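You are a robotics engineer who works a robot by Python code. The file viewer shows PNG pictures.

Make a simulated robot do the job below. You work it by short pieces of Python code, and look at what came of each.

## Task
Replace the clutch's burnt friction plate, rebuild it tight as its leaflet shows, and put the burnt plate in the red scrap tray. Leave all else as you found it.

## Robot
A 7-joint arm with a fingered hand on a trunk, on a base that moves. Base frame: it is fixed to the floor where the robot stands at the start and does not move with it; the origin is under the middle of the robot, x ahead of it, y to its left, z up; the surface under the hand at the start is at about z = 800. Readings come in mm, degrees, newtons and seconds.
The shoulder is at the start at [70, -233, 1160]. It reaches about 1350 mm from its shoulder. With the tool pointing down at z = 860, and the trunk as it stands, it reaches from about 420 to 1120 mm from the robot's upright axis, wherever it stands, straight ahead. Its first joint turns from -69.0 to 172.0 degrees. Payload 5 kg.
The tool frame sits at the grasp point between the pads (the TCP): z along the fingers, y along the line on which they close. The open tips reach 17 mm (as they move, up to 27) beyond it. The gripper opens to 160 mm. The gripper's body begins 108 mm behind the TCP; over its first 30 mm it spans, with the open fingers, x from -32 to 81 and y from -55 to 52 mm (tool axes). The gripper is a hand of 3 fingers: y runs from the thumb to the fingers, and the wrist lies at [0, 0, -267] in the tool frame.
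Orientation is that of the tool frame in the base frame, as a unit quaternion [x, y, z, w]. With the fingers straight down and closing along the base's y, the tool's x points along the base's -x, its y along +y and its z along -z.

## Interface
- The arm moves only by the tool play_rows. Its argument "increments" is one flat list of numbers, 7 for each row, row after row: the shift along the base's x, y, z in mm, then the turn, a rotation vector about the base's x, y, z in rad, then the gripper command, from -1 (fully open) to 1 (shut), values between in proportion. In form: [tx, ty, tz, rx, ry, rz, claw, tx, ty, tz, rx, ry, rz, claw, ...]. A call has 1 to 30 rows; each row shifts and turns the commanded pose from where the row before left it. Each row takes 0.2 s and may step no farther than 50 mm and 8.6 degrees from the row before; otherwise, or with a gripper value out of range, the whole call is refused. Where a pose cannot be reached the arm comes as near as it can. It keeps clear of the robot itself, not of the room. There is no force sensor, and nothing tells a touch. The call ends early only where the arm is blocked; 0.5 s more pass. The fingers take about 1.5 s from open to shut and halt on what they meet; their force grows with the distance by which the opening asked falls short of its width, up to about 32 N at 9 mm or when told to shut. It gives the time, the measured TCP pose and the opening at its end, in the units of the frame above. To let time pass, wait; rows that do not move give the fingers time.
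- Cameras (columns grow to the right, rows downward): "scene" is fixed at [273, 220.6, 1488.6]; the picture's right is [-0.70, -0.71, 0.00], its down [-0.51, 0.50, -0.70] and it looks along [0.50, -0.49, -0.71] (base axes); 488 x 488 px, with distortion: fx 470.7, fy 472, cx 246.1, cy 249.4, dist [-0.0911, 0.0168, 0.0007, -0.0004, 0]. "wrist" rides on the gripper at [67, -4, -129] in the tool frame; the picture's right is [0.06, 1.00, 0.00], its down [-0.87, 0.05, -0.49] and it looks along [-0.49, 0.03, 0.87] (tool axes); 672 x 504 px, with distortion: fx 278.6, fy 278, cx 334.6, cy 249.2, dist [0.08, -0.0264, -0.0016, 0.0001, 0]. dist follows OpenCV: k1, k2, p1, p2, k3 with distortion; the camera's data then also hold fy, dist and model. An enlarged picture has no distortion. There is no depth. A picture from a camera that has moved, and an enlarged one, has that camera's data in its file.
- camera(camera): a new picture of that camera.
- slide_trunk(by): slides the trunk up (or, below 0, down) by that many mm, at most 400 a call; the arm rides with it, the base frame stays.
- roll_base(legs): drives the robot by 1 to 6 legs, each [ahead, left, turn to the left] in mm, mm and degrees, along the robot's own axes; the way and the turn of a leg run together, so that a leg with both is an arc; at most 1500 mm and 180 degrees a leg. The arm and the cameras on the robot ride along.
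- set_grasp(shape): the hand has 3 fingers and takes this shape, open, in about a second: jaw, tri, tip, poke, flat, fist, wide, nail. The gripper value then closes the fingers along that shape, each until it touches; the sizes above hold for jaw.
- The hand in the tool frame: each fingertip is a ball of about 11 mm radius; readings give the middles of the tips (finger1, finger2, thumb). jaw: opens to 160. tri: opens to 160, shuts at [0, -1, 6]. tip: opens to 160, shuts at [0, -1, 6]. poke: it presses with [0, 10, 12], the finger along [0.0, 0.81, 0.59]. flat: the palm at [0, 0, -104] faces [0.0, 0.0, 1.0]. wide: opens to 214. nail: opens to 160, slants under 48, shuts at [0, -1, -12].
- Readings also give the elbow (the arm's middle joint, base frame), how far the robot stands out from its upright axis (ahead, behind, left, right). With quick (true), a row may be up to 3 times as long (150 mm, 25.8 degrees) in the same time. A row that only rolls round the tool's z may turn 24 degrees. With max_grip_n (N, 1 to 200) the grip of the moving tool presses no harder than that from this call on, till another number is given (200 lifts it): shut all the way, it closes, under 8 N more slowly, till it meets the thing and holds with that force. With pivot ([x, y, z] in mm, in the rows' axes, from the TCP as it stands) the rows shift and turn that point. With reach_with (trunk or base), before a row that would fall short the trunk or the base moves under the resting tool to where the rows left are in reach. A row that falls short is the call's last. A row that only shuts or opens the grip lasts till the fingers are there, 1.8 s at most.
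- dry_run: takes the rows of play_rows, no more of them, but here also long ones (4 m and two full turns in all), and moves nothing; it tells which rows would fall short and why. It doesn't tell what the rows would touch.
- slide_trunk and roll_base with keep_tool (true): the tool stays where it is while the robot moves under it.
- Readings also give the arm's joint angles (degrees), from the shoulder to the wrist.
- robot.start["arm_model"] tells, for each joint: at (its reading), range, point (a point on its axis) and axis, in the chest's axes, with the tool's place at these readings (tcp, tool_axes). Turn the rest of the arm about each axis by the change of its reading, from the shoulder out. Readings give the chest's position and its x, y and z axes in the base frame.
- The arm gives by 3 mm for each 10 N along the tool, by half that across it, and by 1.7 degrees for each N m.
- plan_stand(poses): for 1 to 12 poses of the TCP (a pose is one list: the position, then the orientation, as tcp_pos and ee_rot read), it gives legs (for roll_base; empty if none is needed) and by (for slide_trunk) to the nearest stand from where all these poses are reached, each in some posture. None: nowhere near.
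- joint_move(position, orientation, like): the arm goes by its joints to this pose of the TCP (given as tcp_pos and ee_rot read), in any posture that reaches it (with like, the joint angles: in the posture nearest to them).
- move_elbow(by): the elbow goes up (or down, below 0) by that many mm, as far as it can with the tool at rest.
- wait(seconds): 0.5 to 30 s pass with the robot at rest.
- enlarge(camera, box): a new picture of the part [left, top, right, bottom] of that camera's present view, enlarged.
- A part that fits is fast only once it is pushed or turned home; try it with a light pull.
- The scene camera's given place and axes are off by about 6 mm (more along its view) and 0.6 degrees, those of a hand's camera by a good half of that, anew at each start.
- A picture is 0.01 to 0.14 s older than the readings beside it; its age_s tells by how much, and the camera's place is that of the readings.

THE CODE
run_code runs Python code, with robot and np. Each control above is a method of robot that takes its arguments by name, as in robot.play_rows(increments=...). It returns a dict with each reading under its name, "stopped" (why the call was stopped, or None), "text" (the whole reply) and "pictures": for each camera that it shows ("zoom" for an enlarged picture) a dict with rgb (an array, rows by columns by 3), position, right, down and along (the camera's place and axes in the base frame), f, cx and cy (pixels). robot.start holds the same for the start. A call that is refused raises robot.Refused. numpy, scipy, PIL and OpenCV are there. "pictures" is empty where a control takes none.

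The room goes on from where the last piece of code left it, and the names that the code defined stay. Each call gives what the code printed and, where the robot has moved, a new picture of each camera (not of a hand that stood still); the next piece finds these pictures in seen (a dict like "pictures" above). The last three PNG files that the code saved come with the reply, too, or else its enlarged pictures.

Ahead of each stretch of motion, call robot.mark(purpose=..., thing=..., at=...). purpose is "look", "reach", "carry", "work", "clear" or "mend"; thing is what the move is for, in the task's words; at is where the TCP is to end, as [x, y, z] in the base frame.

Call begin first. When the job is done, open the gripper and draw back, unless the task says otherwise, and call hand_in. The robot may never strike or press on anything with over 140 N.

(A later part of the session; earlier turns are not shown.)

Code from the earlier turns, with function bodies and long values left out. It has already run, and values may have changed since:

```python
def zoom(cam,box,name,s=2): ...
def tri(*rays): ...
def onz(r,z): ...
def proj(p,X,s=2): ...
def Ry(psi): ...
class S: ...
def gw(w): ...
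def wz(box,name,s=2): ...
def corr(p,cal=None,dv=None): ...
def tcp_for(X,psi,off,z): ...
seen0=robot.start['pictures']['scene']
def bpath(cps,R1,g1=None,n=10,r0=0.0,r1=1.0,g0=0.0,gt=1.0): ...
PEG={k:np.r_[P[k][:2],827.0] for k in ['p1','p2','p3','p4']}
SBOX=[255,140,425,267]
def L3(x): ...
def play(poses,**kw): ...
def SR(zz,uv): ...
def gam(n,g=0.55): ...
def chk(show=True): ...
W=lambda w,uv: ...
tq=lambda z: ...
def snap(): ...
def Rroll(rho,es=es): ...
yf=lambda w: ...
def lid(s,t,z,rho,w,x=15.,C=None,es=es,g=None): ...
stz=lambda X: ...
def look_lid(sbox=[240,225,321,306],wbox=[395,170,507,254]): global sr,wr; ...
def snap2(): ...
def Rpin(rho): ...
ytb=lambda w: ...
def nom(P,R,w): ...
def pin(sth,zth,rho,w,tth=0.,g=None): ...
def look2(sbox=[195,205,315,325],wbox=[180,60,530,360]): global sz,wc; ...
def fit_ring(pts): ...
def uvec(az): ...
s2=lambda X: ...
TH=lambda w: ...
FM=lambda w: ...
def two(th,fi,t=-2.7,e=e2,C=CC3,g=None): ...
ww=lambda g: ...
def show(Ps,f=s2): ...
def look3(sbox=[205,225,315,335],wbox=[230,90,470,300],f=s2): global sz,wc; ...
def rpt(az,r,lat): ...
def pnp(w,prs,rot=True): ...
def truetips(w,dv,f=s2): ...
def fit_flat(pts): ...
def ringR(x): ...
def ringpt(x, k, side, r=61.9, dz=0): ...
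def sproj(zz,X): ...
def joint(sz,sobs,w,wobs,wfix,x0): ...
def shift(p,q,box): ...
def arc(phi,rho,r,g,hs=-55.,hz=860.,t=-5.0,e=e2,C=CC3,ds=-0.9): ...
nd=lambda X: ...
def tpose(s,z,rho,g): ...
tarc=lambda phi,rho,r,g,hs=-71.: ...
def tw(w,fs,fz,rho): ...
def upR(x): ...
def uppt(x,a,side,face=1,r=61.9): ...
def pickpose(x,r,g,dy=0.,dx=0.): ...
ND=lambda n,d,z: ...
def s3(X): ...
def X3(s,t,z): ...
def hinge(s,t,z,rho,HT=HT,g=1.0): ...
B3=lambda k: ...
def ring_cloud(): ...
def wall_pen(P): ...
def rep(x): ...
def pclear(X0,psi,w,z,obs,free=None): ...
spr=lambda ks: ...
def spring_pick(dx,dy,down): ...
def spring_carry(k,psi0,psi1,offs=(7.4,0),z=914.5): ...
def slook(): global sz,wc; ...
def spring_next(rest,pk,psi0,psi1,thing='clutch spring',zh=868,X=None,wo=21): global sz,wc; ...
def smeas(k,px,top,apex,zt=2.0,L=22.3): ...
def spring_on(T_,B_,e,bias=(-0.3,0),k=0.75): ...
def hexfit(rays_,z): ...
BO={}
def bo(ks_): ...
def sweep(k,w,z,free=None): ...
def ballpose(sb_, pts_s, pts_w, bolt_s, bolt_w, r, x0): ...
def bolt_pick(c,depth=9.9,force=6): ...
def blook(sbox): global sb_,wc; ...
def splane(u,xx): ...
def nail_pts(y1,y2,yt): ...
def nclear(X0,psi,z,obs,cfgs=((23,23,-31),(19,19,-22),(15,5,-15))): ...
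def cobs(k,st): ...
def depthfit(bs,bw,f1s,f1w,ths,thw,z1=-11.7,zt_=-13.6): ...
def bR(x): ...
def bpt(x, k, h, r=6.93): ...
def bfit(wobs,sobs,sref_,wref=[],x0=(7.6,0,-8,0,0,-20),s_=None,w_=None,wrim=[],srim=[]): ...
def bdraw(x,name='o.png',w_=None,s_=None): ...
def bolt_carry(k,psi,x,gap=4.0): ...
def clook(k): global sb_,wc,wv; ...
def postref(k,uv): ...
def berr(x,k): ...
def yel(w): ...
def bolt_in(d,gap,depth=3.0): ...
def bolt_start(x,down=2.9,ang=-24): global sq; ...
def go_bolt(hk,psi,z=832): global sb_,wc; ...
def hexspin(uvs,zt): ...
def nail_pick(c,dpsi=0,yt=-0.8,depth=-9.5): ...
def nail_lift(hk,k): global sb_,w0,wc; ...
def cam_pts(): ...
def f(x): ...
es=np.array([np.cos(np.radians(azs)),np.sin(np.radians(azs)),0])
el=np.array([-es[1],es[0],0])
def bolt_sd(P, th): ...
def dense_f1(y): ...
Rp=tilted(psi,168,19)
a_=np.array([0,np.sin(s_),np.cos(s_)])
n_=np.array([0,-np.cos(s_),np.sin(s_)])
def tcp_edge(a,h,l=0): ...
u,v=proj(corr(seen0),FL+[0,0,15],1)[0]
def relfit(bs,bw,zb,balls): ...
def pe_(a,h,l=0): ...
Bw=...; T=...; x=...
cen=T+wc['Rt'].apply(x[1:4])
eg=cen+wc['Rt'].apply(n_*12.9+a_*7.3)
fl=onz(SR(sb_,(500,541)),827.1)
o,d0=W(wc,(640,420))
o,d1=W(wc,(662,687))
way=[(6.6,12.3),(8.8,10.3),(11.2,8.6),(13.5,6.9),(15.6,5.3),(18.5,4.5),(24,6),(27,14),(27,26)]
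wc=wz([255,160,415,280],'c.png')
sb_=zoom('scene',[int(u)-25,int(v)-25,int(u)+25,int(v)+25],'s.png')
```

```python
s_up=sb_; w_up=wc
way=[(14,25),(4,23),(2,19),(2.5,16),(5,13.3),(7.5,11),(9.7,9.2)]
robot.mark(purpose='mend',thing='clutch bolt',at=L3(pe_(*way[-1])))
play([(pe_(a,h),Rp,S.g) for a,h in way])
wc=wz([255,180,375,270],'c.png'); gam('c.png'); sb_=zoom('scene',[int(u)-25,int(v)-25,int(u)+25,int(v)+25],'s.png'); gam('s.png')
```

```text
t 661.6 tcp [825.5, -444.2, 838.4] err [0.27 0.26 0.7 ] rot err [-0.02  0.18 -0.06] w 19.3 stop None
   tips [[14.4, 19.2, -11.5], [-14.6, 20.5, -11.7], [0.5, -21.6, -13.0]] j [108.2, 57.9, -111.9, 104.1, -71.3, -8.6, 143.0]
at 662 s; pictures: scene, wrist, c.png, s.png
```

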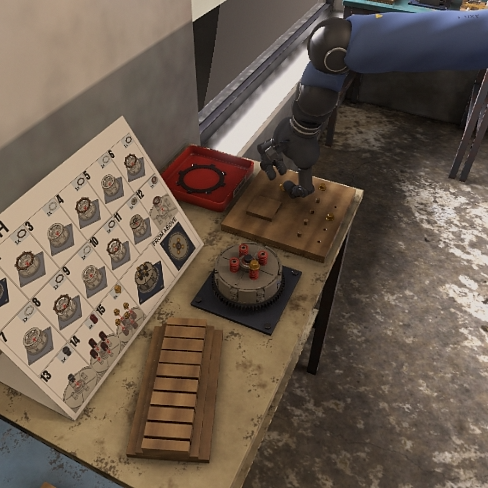

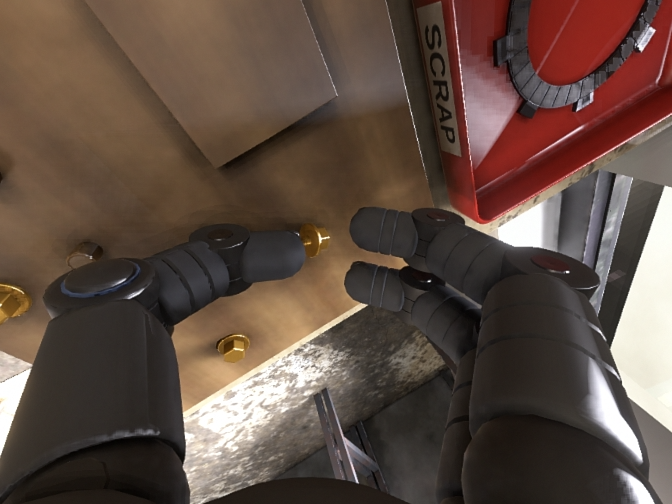

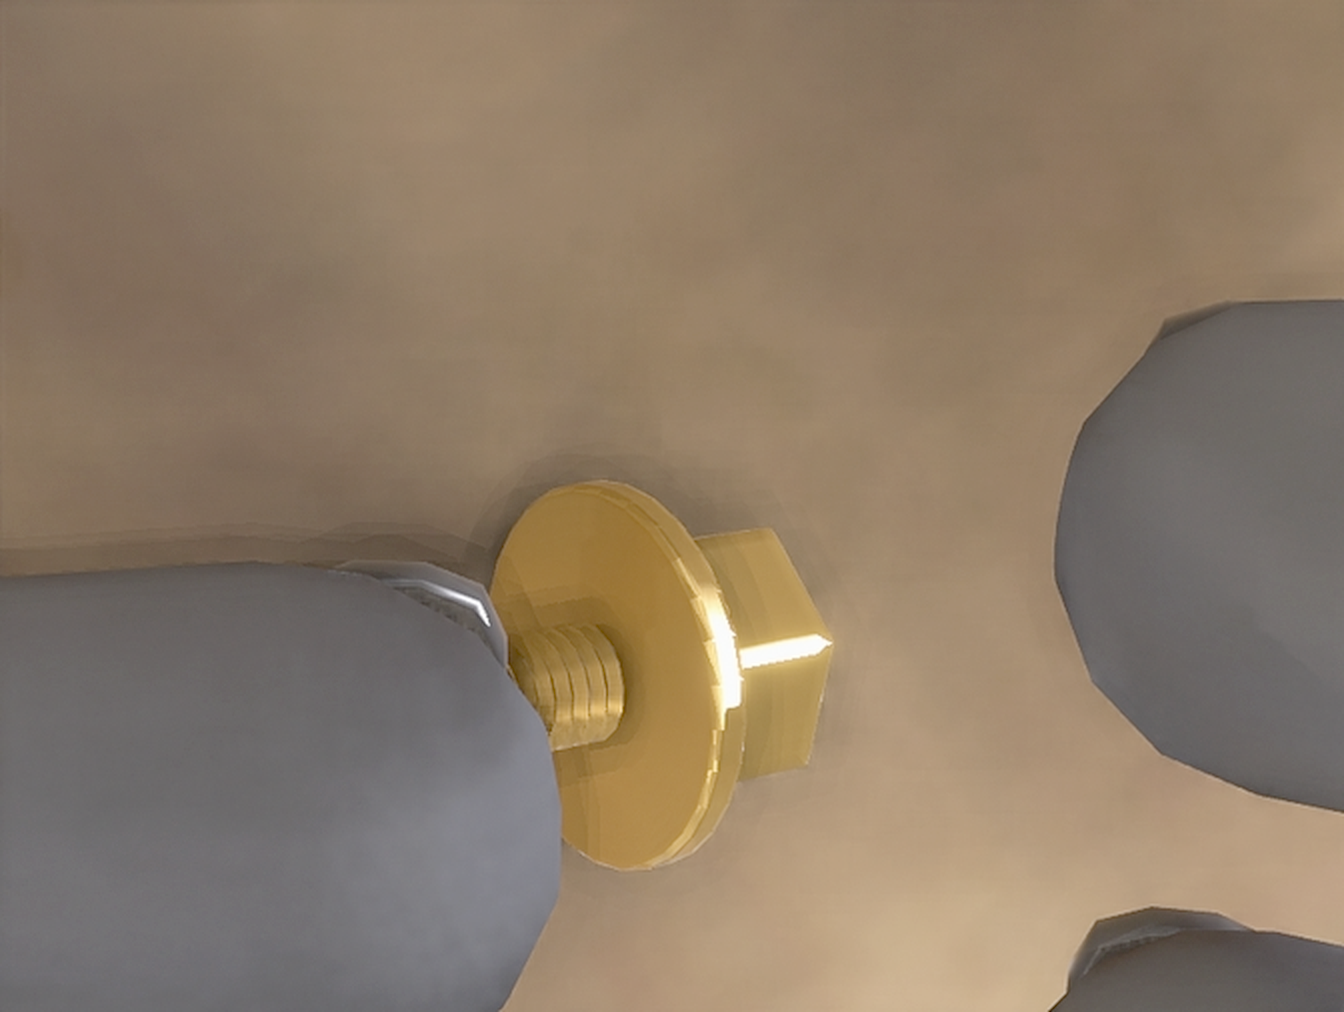

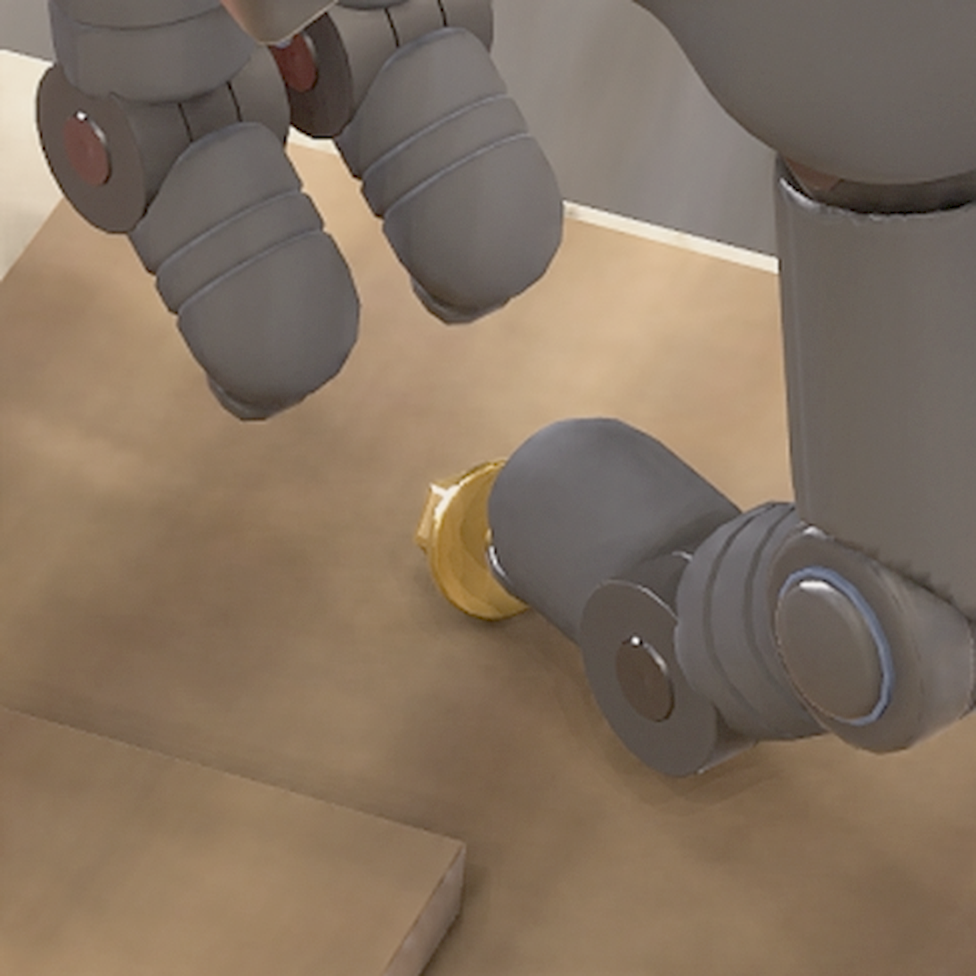

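```python
p0=S.p.copy(); cur=np.array([16.9,0,22.5])
way=[(16,28),(11,31),(6,30),(6,26.5),(8.5,25.3),(10.8,24.3),(13,23.2)]
robot.mark(purpose='mend',thing='clutch bolt',at=L3(pe_(*way[-1])))
play([(pe_(a,h),Rp,S.g) for a,h in way])
wc=wz([255,180,375,270],'c.png'); gam('c.png'); sb_=zoom('scene',[int(u)-25,int(v)-25,int(u)+25,int(v)+25],'s.png'); gam('s.png')
```

```text
t 663.7 tcp [827.7, -445.1, 838.7] err [-1.34  0.17  0.3 ] rot err [ 0.07  0.25 -0.05] w 19.3 stop None
   tips [[14.4, 19.2, -11.5], [-14.6, 20.5, -11.7], [0.3, -20.9, -14.3]] j [107.7, 57.7, -111.4, 103.4, -71.5, -8.5, 142.6]
at 664 s; pictures: scene, wrist, c.png, s.png
```

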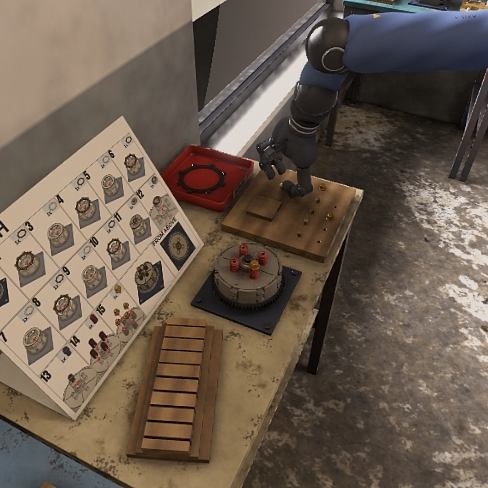

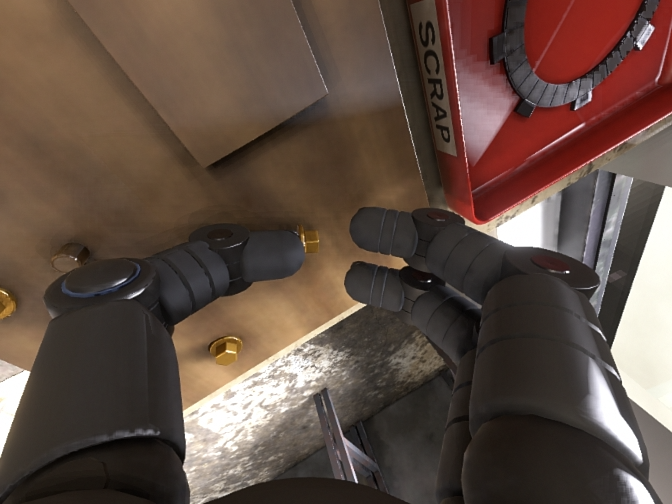

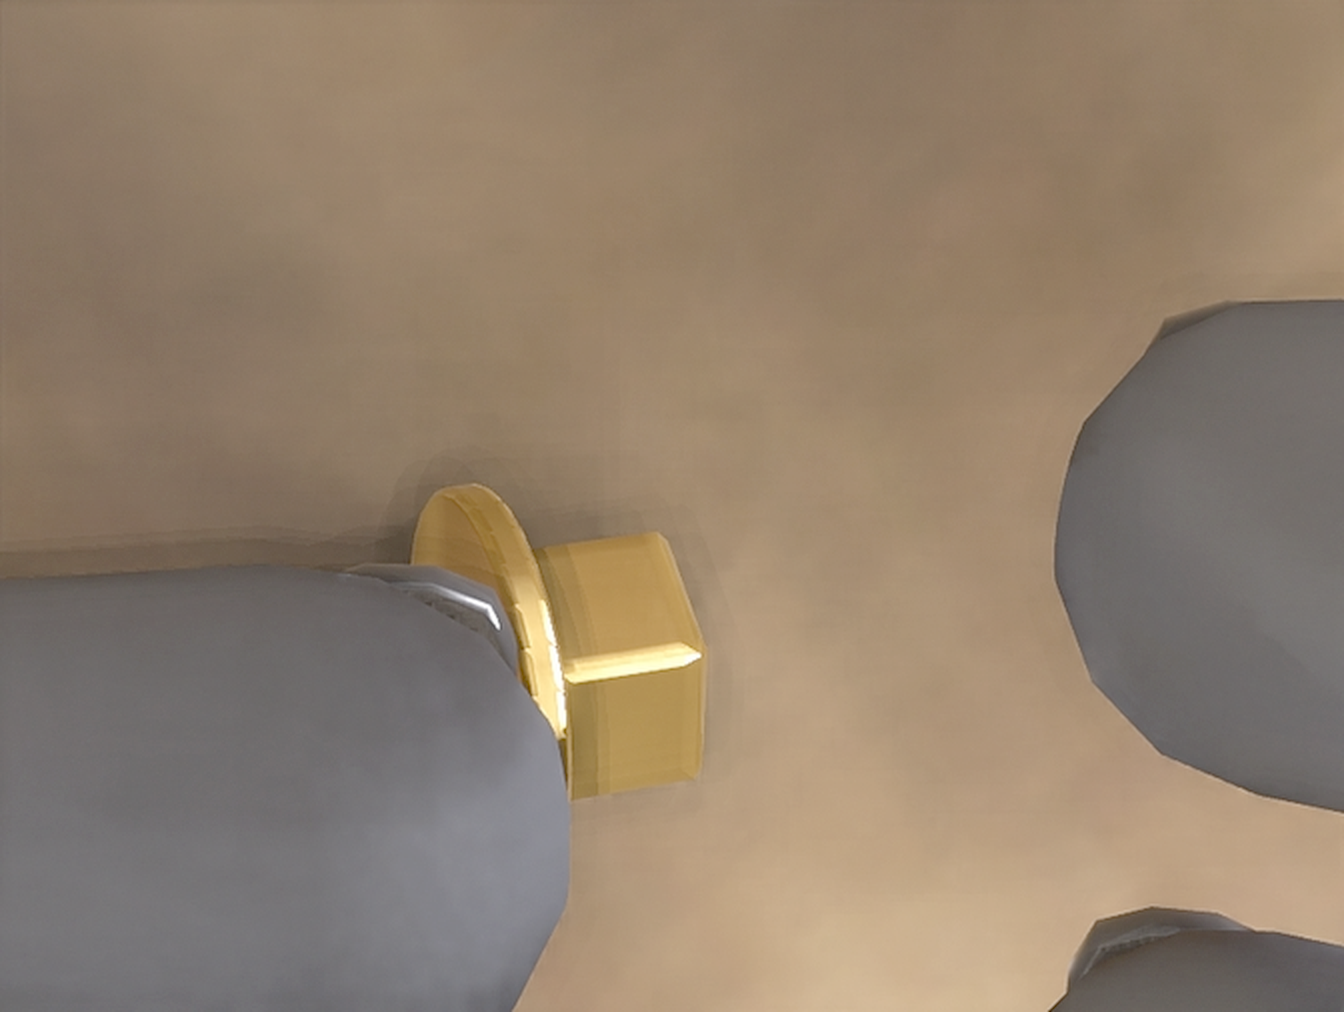

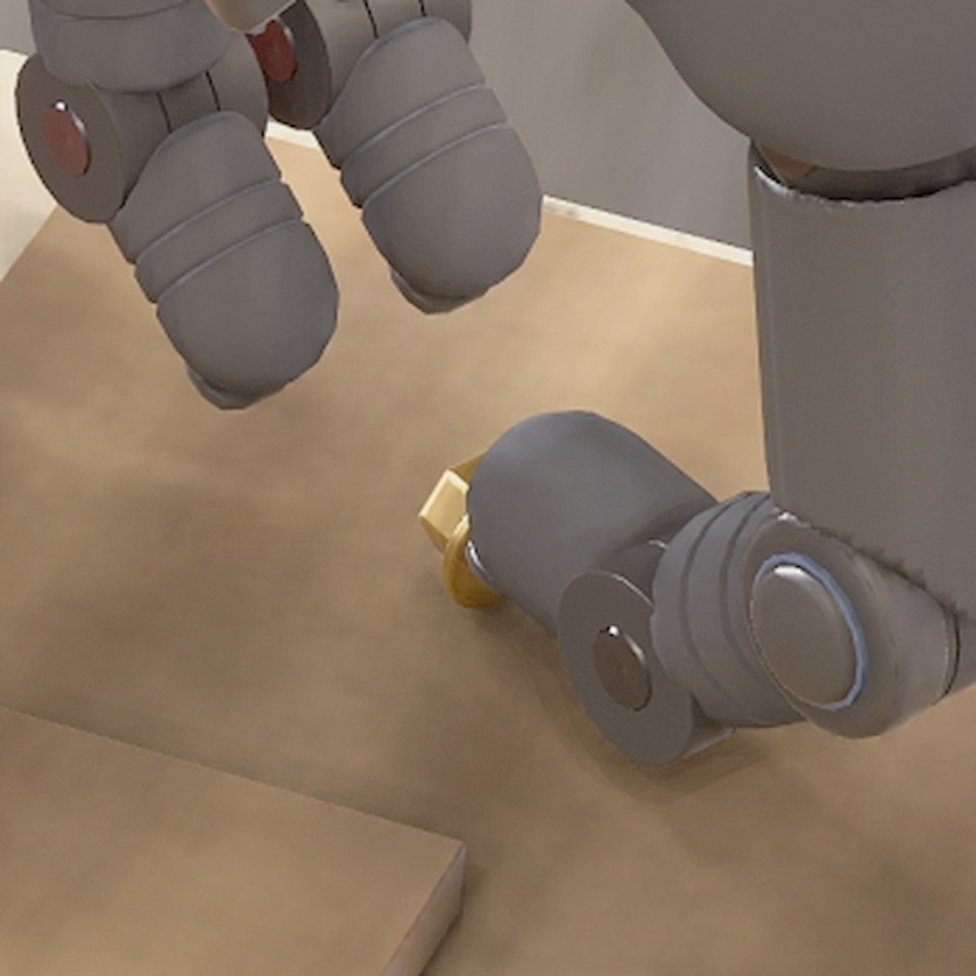

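```python
way=[(15.3,21.9),(17.7,20.4),(20.2,18.7),(22.5,17.1),(25,16.3),(30,18),(33,26),(33,38)]
robot.mark(purpose='mend',thing='clutch bolt',at=L3(pe_(*way[-1])))
play([(pe_(a,h),Rp,S.g) for a,h in way])
wc=wz([255,160,415,280],'c.png'); gam('c.png'); sb_=zoom('scene',[int(u)-25,int(v)-25,int(u)+25,int(v)+25],'s.png'); gam('s.png')
```

```text
t 666.1 tcp [810.8, -442.7, 853.3] err [ 1.32 -1.59  0.1 ] rot err [-0.02  0.18 -0.06] w 19.6 stop None
   tips [[14.4, 19.2, -11.5], [-14.6, 20.5, -11.7], [0.0, -20.5, -13.2]] j [109.2, 58.9, -111.2, 106.4, -73.0, -8.4, 144.3]
at 666 s; pictures: scene, wrist, c.png, s.png
```

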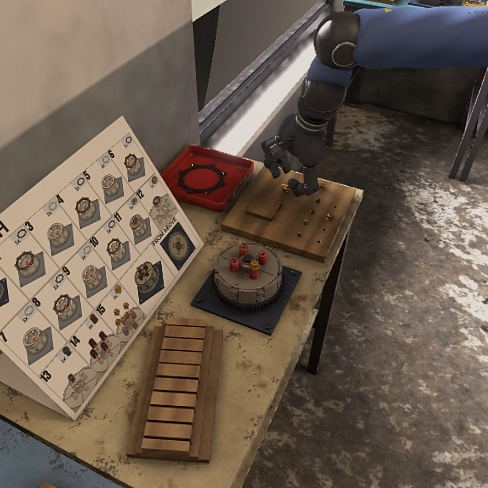

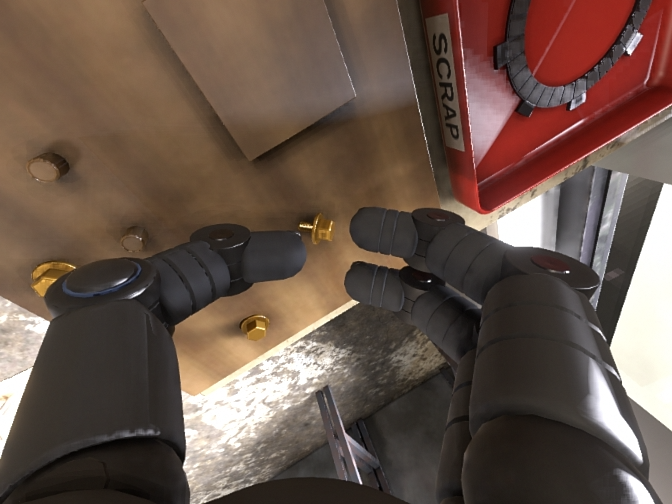

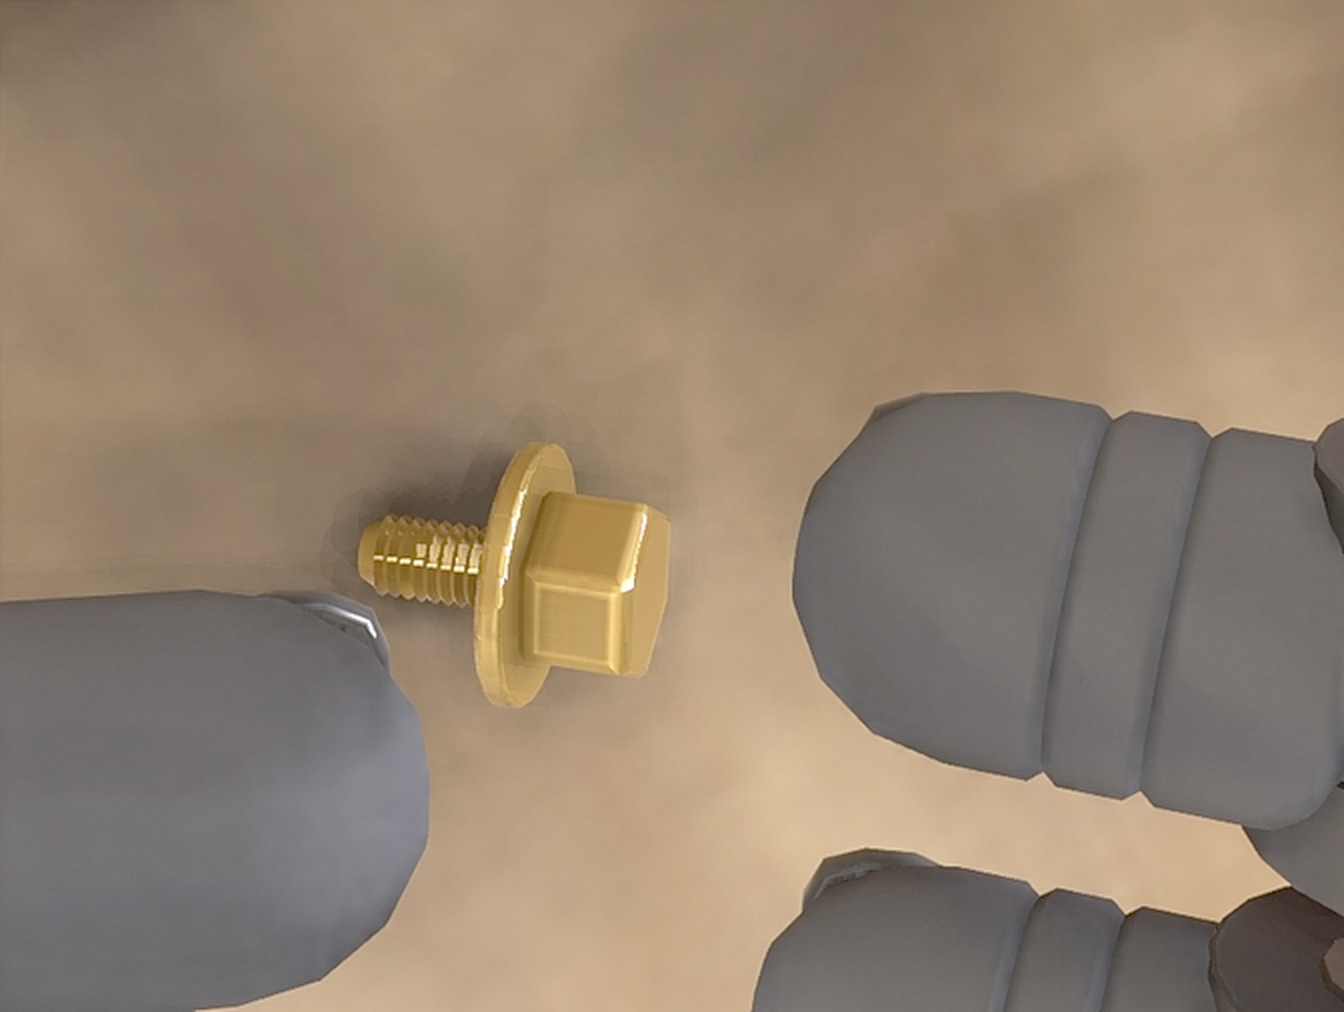

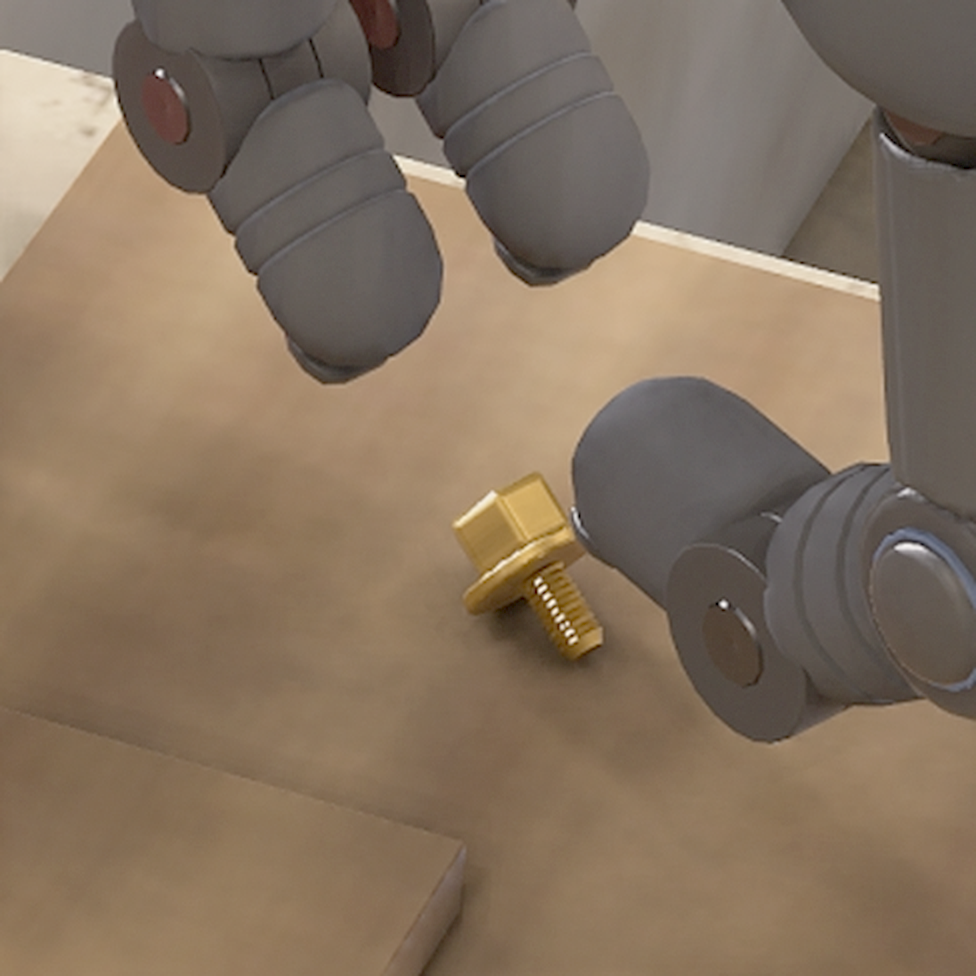

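```python
LT=onz(SR(sb_,(591,649)),820.1); LH=onz(SR(sb_,(495,496)),830.7); print(LT,LH,np.linalg.norm(LT-LH),np.degrees(np.arctan2(*(LT-LH)[[1,0]])))
import linecache,re
ks=sorted([k for k in linecache.cache if re.match(r'code\d+$',k)],key=lambda k:int(k[4:]))
print(ks[-1],len(ks))
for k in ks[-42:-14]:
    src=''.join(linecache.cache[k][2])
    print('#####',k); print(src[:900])
```

```text
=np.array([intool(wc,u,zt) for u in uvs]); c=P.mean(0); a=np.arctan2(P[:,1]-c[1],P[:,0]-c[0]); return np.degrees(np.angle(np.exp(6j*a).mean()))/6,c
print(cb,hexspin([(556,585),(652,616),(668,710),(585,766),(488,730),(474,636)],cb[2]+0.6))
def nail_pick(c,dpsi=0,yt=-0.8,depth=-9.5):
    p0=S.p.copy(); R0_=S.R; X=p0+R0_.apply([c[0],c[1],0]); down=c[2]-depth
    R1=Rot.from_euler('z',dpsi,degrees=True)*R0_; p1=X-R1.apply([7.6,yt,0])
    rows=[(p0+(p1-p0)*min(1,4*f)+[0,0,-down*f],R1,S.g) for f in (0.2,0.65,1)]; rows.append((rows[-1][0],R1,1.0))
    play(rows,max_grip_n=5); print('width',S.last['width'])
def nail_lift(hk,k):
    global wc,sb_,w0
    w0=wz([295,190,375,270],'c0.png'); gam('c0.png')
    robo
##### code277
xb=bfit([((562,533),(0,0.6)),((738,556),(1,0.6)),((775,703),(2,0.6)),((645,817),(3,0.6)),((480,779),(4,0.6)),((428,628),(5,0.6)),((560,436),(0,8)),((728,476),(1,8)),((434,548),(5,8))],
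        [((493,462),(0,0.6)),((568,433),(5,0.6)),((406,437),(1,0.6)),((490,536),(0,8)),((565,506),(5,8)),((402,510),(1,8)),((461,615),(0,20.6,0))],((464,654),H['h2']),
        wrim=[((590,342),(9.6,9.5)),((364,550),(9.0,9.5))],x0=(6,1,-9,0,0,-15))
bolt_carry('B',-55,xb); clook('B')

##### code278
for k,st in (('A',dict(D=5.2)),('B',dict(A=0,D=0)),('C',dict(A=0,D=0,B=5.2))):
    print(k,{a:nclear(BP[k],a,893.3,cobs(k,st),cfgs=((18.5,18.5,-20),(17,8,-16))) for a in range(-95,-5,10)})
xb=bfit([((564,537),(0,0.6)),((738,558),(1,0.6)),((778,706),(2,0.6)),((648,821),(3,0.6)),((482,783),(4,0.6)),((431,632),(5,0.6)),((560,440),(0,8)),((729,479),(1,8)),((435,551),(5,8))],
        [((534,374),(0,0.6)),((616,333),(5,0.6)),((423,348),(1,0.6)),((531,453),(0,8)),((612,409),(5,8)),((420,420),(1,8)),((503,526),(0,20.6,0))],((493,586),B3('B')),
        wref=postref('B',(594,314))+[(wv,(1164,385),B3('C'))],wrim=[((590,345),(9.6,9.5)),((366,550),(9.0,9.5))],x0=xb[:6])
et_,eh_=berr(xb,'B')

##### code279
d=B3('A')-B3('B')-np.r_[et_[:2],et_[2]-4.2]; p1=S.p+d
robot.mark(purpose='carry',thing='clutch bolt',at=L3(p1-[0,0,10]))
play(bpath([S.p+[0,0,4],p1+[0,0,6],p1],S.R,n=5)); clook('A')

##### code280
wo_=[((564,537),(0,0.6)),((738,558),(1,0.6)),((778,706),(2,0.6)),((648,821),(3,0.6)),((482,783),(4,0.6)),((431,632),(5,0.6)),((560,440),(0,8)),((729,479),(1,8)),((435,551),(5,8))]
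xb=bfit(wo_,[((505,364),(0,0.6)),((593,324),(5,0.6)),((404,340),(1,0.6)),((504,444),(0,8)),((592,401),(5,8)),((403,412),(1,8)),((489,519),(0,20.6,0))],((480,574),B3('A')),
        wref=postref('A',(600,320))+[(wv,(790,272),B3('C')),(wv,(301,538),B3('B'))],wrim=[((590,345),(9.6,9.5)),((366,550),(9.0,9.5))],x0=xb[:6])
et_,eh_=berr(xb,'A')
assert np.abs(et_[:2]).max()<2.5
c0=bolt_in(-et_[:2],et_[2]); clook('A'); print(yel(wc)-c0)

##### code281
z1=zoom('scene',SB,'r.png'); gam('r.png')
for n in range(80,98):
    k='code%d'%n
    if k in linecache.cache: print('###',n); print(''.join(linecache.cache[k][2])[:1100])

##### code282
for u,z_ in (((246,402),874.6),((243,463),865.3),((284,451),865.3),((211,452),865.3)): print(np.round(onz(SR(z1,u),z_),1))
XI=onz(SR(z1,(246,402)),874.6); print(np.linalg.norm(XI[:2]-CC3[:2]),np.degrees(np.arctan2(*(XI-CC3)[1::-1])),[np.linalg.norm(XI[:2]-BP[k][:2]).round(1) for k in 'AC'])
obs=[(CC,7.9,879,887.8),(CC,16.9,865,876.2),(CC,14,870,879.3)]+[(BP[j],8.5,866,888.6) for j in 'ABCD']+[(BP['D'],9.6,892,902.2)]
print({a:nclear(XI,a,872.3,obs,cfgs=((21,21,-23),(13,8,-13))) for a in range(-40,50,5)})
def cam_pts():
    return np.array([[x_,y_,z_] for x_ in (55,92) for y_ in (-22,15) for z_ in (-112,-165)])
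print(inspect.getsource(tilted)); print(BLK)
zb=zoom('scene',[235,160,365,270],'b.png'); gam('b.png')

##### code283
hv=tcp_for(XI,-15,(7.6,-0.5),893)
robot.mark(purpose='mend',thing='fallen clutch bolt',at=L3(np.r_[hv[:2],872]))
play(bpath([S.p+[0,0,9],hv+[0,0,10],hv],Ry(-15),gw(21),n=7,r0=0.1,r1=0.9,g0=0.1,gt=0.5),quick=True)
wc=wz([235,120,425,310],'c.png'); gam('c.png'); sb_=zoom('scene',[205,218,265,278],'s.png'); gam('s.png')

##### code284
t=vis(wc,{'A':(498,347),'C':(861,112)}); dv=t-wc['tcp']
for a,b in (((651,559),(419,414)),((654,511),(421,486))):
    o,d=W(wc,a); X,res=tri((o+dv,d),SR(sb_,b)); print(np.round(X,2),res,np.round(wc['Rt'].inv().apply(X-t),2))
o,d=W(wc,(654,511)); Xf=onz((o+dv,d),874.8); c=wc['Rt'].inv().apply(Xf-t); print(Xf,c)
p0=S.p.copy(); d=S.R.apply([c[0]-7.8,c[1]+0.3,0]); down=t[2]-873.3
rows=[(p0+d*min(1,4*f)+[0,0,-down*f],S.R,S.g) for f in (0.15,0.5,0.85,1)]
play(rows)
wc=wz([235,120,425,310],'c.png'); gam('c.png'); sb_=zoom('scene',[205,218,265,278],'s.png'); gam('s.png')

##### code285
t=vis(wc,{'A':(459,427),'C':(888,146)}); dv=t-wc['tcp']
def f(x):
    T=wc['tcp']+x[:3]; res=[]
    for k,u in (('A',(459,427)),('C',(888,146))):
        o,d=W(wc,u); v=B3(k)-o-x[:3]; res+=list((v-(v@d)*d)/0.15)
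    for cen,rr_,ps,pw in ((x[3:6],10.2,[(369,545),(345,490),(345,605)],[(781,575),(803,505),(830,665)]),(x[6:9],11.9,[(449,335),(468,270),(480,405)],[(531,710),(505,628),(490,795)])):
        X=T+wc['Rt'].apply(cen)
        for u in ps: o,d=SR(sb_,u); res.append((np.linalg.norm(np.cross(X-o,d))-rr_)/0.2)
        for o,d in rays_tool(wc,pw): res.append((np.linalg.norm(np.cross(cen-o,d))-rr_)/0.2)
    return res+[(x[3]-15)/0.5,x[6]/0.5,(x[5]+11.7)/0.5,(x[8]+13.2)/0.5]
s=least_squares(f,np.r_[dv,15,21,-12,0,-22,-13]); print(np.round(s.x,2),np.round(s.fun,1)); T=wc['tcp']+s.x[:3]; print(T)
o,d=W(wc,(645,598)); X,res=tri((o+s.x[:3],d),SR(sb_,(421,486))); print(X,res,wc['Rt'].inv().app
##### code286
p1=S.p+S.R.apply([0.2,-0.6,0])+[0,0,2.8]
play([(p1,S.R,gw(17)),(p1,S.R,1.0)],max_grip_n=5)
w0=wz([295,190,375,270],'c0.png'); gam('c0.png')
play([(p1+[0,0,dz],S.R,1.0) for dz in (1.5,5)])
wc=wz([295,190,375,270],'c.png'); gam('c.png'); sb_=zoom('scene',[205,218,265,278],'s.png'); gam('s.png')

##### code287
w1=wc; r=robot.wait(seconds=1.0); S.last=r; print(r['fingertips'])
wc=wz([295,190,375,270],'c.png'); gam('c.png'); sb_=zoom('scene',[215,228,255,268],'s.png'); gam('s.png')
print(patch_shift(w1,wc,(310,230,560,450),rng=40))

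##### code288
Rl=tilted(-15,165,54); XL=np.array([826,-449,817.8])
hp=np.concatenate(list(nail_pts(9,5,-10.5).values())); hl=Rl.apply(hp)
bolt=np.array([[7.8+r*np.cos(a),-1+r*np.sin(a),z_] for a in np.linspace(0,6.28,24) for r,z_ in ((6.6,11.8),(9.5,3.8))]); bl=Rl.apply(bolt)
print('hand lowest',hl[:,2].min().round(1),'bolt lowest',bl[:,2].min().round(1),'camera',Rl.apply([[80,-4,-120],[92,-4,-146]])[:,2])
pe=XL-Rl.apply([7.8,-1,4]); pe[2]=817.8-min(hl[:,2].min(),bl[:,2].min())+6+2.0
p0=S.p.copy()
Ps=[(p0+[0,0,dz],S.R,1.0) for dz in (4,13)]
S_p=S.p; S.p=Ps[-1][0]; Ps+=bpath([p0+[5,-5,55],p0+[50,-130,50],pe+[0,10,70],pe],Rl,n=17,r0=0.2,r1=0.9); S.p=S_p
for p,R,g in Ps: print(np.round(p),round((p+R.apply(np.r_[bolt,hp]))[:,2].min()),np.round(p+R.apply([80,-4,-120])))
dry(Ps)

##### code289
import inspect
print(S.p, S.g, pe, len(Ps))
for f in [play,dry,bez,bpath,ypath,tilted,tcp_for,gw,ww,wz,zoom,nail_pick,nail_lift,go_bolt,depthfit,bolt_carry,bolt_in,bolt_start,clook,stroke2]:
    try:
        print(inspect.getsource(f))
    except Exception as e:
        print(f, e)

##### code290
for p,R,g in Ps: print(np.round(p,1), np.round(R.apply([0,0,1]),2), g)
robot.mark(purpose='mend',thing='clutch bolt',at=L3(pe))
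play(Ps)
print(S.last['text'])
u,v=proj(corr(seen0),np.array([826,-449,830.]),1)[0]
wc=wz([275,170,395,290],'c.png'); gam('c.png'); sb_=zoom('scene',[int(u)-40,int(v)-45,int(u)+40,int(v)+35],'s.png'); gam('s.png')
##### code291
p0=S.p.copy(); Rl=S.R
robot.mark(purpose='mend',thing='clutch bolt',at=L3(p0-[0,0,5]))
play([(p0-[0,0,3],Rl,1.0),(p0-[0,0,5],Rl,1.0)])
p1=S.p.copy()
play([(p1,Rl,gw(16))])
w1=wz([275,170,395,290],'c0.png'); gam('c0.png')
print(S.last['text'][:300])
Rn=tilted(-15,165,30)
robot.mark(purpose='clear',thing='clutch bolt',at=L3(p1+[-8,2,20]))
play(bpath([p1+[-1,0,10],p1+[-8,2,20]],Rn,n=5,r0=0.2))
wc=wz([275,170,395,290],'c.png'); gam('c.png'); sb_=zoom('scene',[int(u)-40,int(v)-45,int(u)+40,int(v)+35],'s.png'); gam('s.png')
at 666 s; pictures: none, as the robot has not moved
```

```python
print(LT,LH,np.linalg.norm(LT-LH),np.degrees(np.arctan2(*(LT-LH)[[1,0]])))
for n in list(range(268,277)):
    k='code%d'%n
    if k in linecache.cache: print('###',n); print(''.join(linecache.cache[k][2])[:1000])
```

```text
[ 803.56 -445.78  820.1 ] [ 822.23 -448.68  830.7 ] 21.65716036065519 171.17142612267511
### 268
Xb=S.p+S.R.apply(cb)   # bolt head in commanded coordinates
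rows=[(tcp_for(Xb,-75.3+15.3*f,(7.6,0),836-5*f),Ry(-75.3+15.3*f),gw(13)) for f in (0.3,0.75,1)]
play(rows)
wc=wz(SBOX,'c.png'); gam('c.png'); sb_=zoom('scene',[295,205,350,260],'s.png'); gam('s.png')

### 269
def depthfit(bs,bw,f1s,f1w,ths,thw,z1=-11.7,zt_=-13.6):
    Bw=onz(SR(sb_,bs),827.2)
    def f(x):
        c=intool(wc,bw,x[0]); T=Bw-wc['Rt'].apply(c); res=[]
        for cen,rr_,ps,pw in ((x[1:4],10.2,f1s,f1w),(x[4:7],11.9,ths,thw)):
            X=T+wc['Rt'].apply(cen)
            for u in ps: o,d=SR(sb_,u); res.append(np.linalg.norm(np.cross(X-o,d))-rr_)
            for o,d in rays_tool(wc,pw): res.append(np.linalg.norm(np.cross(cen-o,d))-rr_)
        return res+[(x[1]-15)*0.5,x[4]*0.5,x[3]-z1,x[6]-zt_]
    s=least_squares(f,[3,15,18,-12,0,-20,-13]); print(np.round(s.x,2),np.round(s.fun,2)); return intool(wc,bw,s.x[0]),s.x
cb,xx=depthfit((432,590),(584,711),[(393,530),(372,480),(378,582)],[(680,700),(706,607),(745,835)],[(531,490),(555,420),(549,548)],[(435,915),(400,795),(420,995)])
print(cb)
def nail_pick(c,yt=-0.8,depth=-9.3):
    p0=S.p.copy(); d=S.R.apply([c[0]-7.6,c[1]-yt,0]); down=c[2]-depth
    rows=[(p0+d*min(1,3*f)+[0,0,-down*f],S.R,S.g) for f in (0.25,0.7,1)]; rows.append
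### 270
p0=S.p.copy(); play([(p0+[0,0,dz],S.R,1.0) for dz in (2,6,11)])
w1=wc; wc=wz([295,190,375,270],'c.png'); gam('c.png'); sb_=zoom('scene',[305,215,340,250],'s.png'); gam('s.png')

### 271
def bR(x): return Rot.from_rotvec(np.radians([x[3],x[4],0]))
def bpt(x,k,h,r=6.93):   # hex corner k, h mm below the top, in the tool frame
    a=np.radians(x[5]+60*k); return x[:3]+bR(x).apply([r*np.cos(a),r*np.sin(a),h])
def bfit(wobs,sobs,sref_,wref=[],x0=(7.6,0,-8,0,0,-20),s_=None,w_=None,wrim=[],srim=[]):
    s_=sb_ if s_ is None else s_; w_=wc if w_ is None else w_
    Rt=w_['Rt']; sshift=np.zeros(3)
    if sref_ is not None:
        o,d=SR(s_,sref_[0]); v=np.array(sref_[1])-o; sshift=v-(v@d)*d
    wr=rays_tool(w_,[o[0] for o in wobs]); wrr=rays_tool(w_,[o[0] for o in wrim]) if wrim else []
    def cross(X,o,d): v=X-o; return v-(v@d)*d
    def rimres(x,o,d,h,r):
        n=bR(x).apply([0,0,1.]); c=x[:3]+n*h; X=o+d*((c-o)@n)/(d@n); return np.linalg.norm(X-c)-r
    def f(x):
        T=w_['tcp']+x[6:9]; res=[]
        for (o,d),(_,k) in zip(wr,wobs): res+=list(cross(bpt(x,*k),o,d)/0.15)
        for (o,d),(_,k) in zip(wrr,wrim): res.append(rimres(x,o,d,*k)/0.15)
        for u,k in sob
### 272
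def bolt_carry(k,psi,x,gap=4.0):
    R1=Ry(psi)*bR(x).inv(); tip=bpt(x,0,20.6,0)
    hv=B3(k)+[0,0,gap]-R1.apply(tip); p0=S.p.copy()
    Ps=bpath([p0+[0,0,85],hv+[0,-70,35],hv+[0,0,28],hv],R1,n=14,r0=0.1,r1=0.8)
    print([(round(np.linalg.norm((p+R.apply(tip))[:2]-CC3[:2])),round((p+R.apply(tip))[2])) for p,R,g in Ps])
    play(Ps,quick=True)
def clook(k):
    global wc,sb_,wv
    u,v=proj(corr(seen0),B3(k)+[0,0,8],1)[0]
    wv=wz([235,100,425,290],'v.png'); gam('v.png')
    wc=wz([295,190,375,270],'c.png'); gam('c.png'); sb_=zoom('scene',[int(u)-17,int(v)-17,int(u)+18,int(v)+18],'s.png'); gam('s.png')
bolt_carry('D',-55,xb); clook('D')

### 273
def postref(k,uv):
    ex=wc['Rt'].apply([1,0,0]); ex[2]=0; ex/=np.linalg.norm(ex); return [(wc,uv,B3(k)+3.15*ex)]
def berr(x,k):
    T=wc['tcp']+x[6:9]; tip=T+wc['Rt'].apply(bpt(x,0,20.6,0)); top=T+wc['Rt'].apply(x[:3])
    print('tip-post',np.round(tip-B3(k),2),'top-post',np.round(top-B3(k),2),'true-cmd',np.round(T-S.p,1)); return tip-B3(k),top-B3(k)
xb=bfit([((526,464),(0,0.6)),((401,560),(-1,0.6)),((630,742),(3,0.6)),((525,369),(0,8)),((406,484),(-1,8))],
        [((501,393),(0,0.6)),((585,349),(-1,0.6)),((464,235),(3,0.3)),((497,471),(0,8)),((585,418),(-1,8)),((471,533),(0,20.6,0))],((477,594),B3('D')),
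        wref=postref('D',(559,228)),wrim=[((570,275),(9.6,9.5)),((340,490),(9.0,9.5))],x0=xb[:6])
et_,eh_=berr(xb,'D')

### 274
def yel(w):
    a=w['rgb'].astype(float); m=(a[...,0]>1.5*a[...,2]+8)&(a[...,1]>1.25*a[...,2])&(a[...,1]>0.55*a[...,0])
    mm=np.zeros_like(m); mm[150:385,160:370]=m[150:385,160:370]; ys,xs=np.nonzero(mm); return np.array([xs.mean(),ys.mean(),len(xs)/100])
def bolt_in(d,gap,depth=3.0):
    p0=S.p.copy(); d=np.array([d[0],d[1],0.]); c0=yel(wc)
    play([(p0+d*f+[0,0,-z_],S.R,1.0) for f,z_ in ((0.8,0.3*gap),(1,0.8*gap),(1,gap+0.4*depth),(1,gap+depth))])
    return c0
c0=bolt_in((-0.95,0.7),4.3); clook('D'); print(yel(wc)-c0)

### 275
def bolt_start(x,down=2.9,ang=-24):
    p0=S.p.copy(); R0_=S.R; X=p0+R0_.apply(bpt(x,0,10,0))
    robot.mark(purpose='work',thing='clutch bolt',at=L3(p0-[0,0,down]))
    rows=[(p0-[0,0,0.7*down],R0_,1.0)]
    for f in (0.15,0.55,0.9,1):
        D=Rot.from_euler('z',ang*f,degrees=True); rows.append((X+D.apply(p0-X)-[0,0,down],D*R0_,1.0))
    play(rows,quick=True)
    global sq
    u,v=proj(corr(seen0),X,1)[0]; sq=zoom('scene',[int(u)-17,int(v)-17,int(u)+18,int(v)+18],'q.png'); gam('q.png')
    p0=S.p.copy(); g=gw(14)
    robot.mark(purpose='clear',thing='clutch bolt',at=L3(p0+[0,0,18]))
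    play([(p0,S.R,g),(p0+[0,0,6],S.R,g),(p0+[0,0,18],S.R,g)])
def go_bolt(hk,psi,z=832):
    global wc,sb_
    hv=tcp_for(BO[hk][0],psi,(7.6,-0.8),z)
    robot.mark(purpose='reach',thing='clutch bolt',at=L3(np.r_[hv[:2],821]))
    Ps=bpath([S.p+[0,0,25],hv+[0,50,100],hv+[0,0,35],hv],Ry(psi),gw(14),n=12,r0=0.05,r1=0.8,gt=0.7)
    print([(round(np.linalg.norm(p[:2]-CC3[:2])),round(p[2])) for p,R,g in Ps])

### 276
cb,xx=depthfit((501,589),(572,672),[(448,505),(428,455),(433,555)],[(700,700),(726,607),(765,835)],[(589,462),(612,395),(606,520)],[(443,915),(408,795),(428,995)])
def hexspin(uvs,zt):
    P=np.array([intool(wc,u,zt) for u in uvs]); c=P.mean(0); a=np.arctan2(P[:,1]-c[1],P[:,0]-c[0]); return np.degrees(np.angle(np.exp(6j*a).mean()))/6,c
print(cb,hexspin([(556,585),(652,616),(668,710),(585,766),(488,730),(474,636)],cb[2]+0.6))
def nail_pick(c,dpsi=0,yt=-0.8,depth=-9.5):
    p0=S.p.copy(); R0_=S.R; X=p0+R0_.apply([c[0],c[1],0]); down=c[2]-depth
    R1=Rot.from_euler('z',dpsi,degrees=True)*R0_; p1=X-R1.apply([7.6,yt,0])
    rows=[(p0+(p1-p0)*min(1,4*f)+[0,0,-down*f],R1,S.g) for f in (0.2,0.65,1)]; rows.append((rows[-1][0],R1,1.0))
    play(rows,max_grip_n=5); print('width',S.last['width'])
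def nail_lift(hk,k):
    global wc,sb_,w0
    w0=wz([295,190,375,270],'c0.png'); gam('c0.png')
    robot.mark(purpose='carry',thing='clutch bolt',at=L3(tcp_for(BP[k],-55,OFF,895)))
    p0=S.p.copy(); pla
at 666 s; pictures: none, as the robot has not moved
```

```python
print(BO['hb'])
psi=-70; hv=tcp_for(BO['hb'][0],psi,(7.6,-0.8),833)
print({a:nclear(BO['hb'][0],a,820.5,[(PEG[k],4.6,817.8,827) for k in PEG],cfgs=((18.5,18.5,-20),(17,8,-16))) for a in (-80,-70,-60)})
robot.mark(purpose='reach',thing='clutch bolt',at=L3(np.r_[hv[:2],821]))
Pq=bpath([S.p+[-15,-20,12],hv+[0,0,28],hv],Ry(psi),gw(14),n=8,r0=0.05,r1=0.8,gt=0.7)
for p,R,gg in Pq:
    X=R.apply(np.concatenate(list(nail_pts(20,20,-21).values())))+p; print(np.round(p),round(X[:,2].min(),1))
play(Pq,quick=True)
u,v=proj(corr(seen0),BO['hb'][0],1)[0]
wc=wz(SBOX,'c.png'); gam('c.png'); sb_=zoom('scene',[int(u)-27,int(v)-33,int(u)+28,int(v)+22],'s.png'); gam('s.png')
```

```text
(array([ 761.7 , -516.51,  827.  ]), np.float64(19.266715095038606))
{-80: (37.7, 'f1'), -70: (34.4, 'f1'), -60: (31.3, 'f1')}
[ 806. -446.  856.] 848.1
[ 799. -457.  858.] 851.7
[ 791. -472.  860.] 854.1
[ 782. -490.  858.] 854.0
[ 774. -506.  854.] 850.7
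[ 768. -517.  847.] 844.7
[ 766. -522.  839.] 837.2
[ 765. -523.  833.] 831.2
t 668.2 tcp [766.0, -523.8, 834.5] err [ 0.95 -0.42  1.5 ] rot err [ 0.09 -0.07  0.04] w 14.5 stop None
   tips [[15.1, 17.9, -11.7], [-15.0, 18.2, -11.4], [0.0, -20.1, -13.1]] j [114.1, 58.1, -121.4, 94.4, -78.4, 11.2, 104.2]
at 668 s; pictures: scene, wrist, c.png, s.png
```

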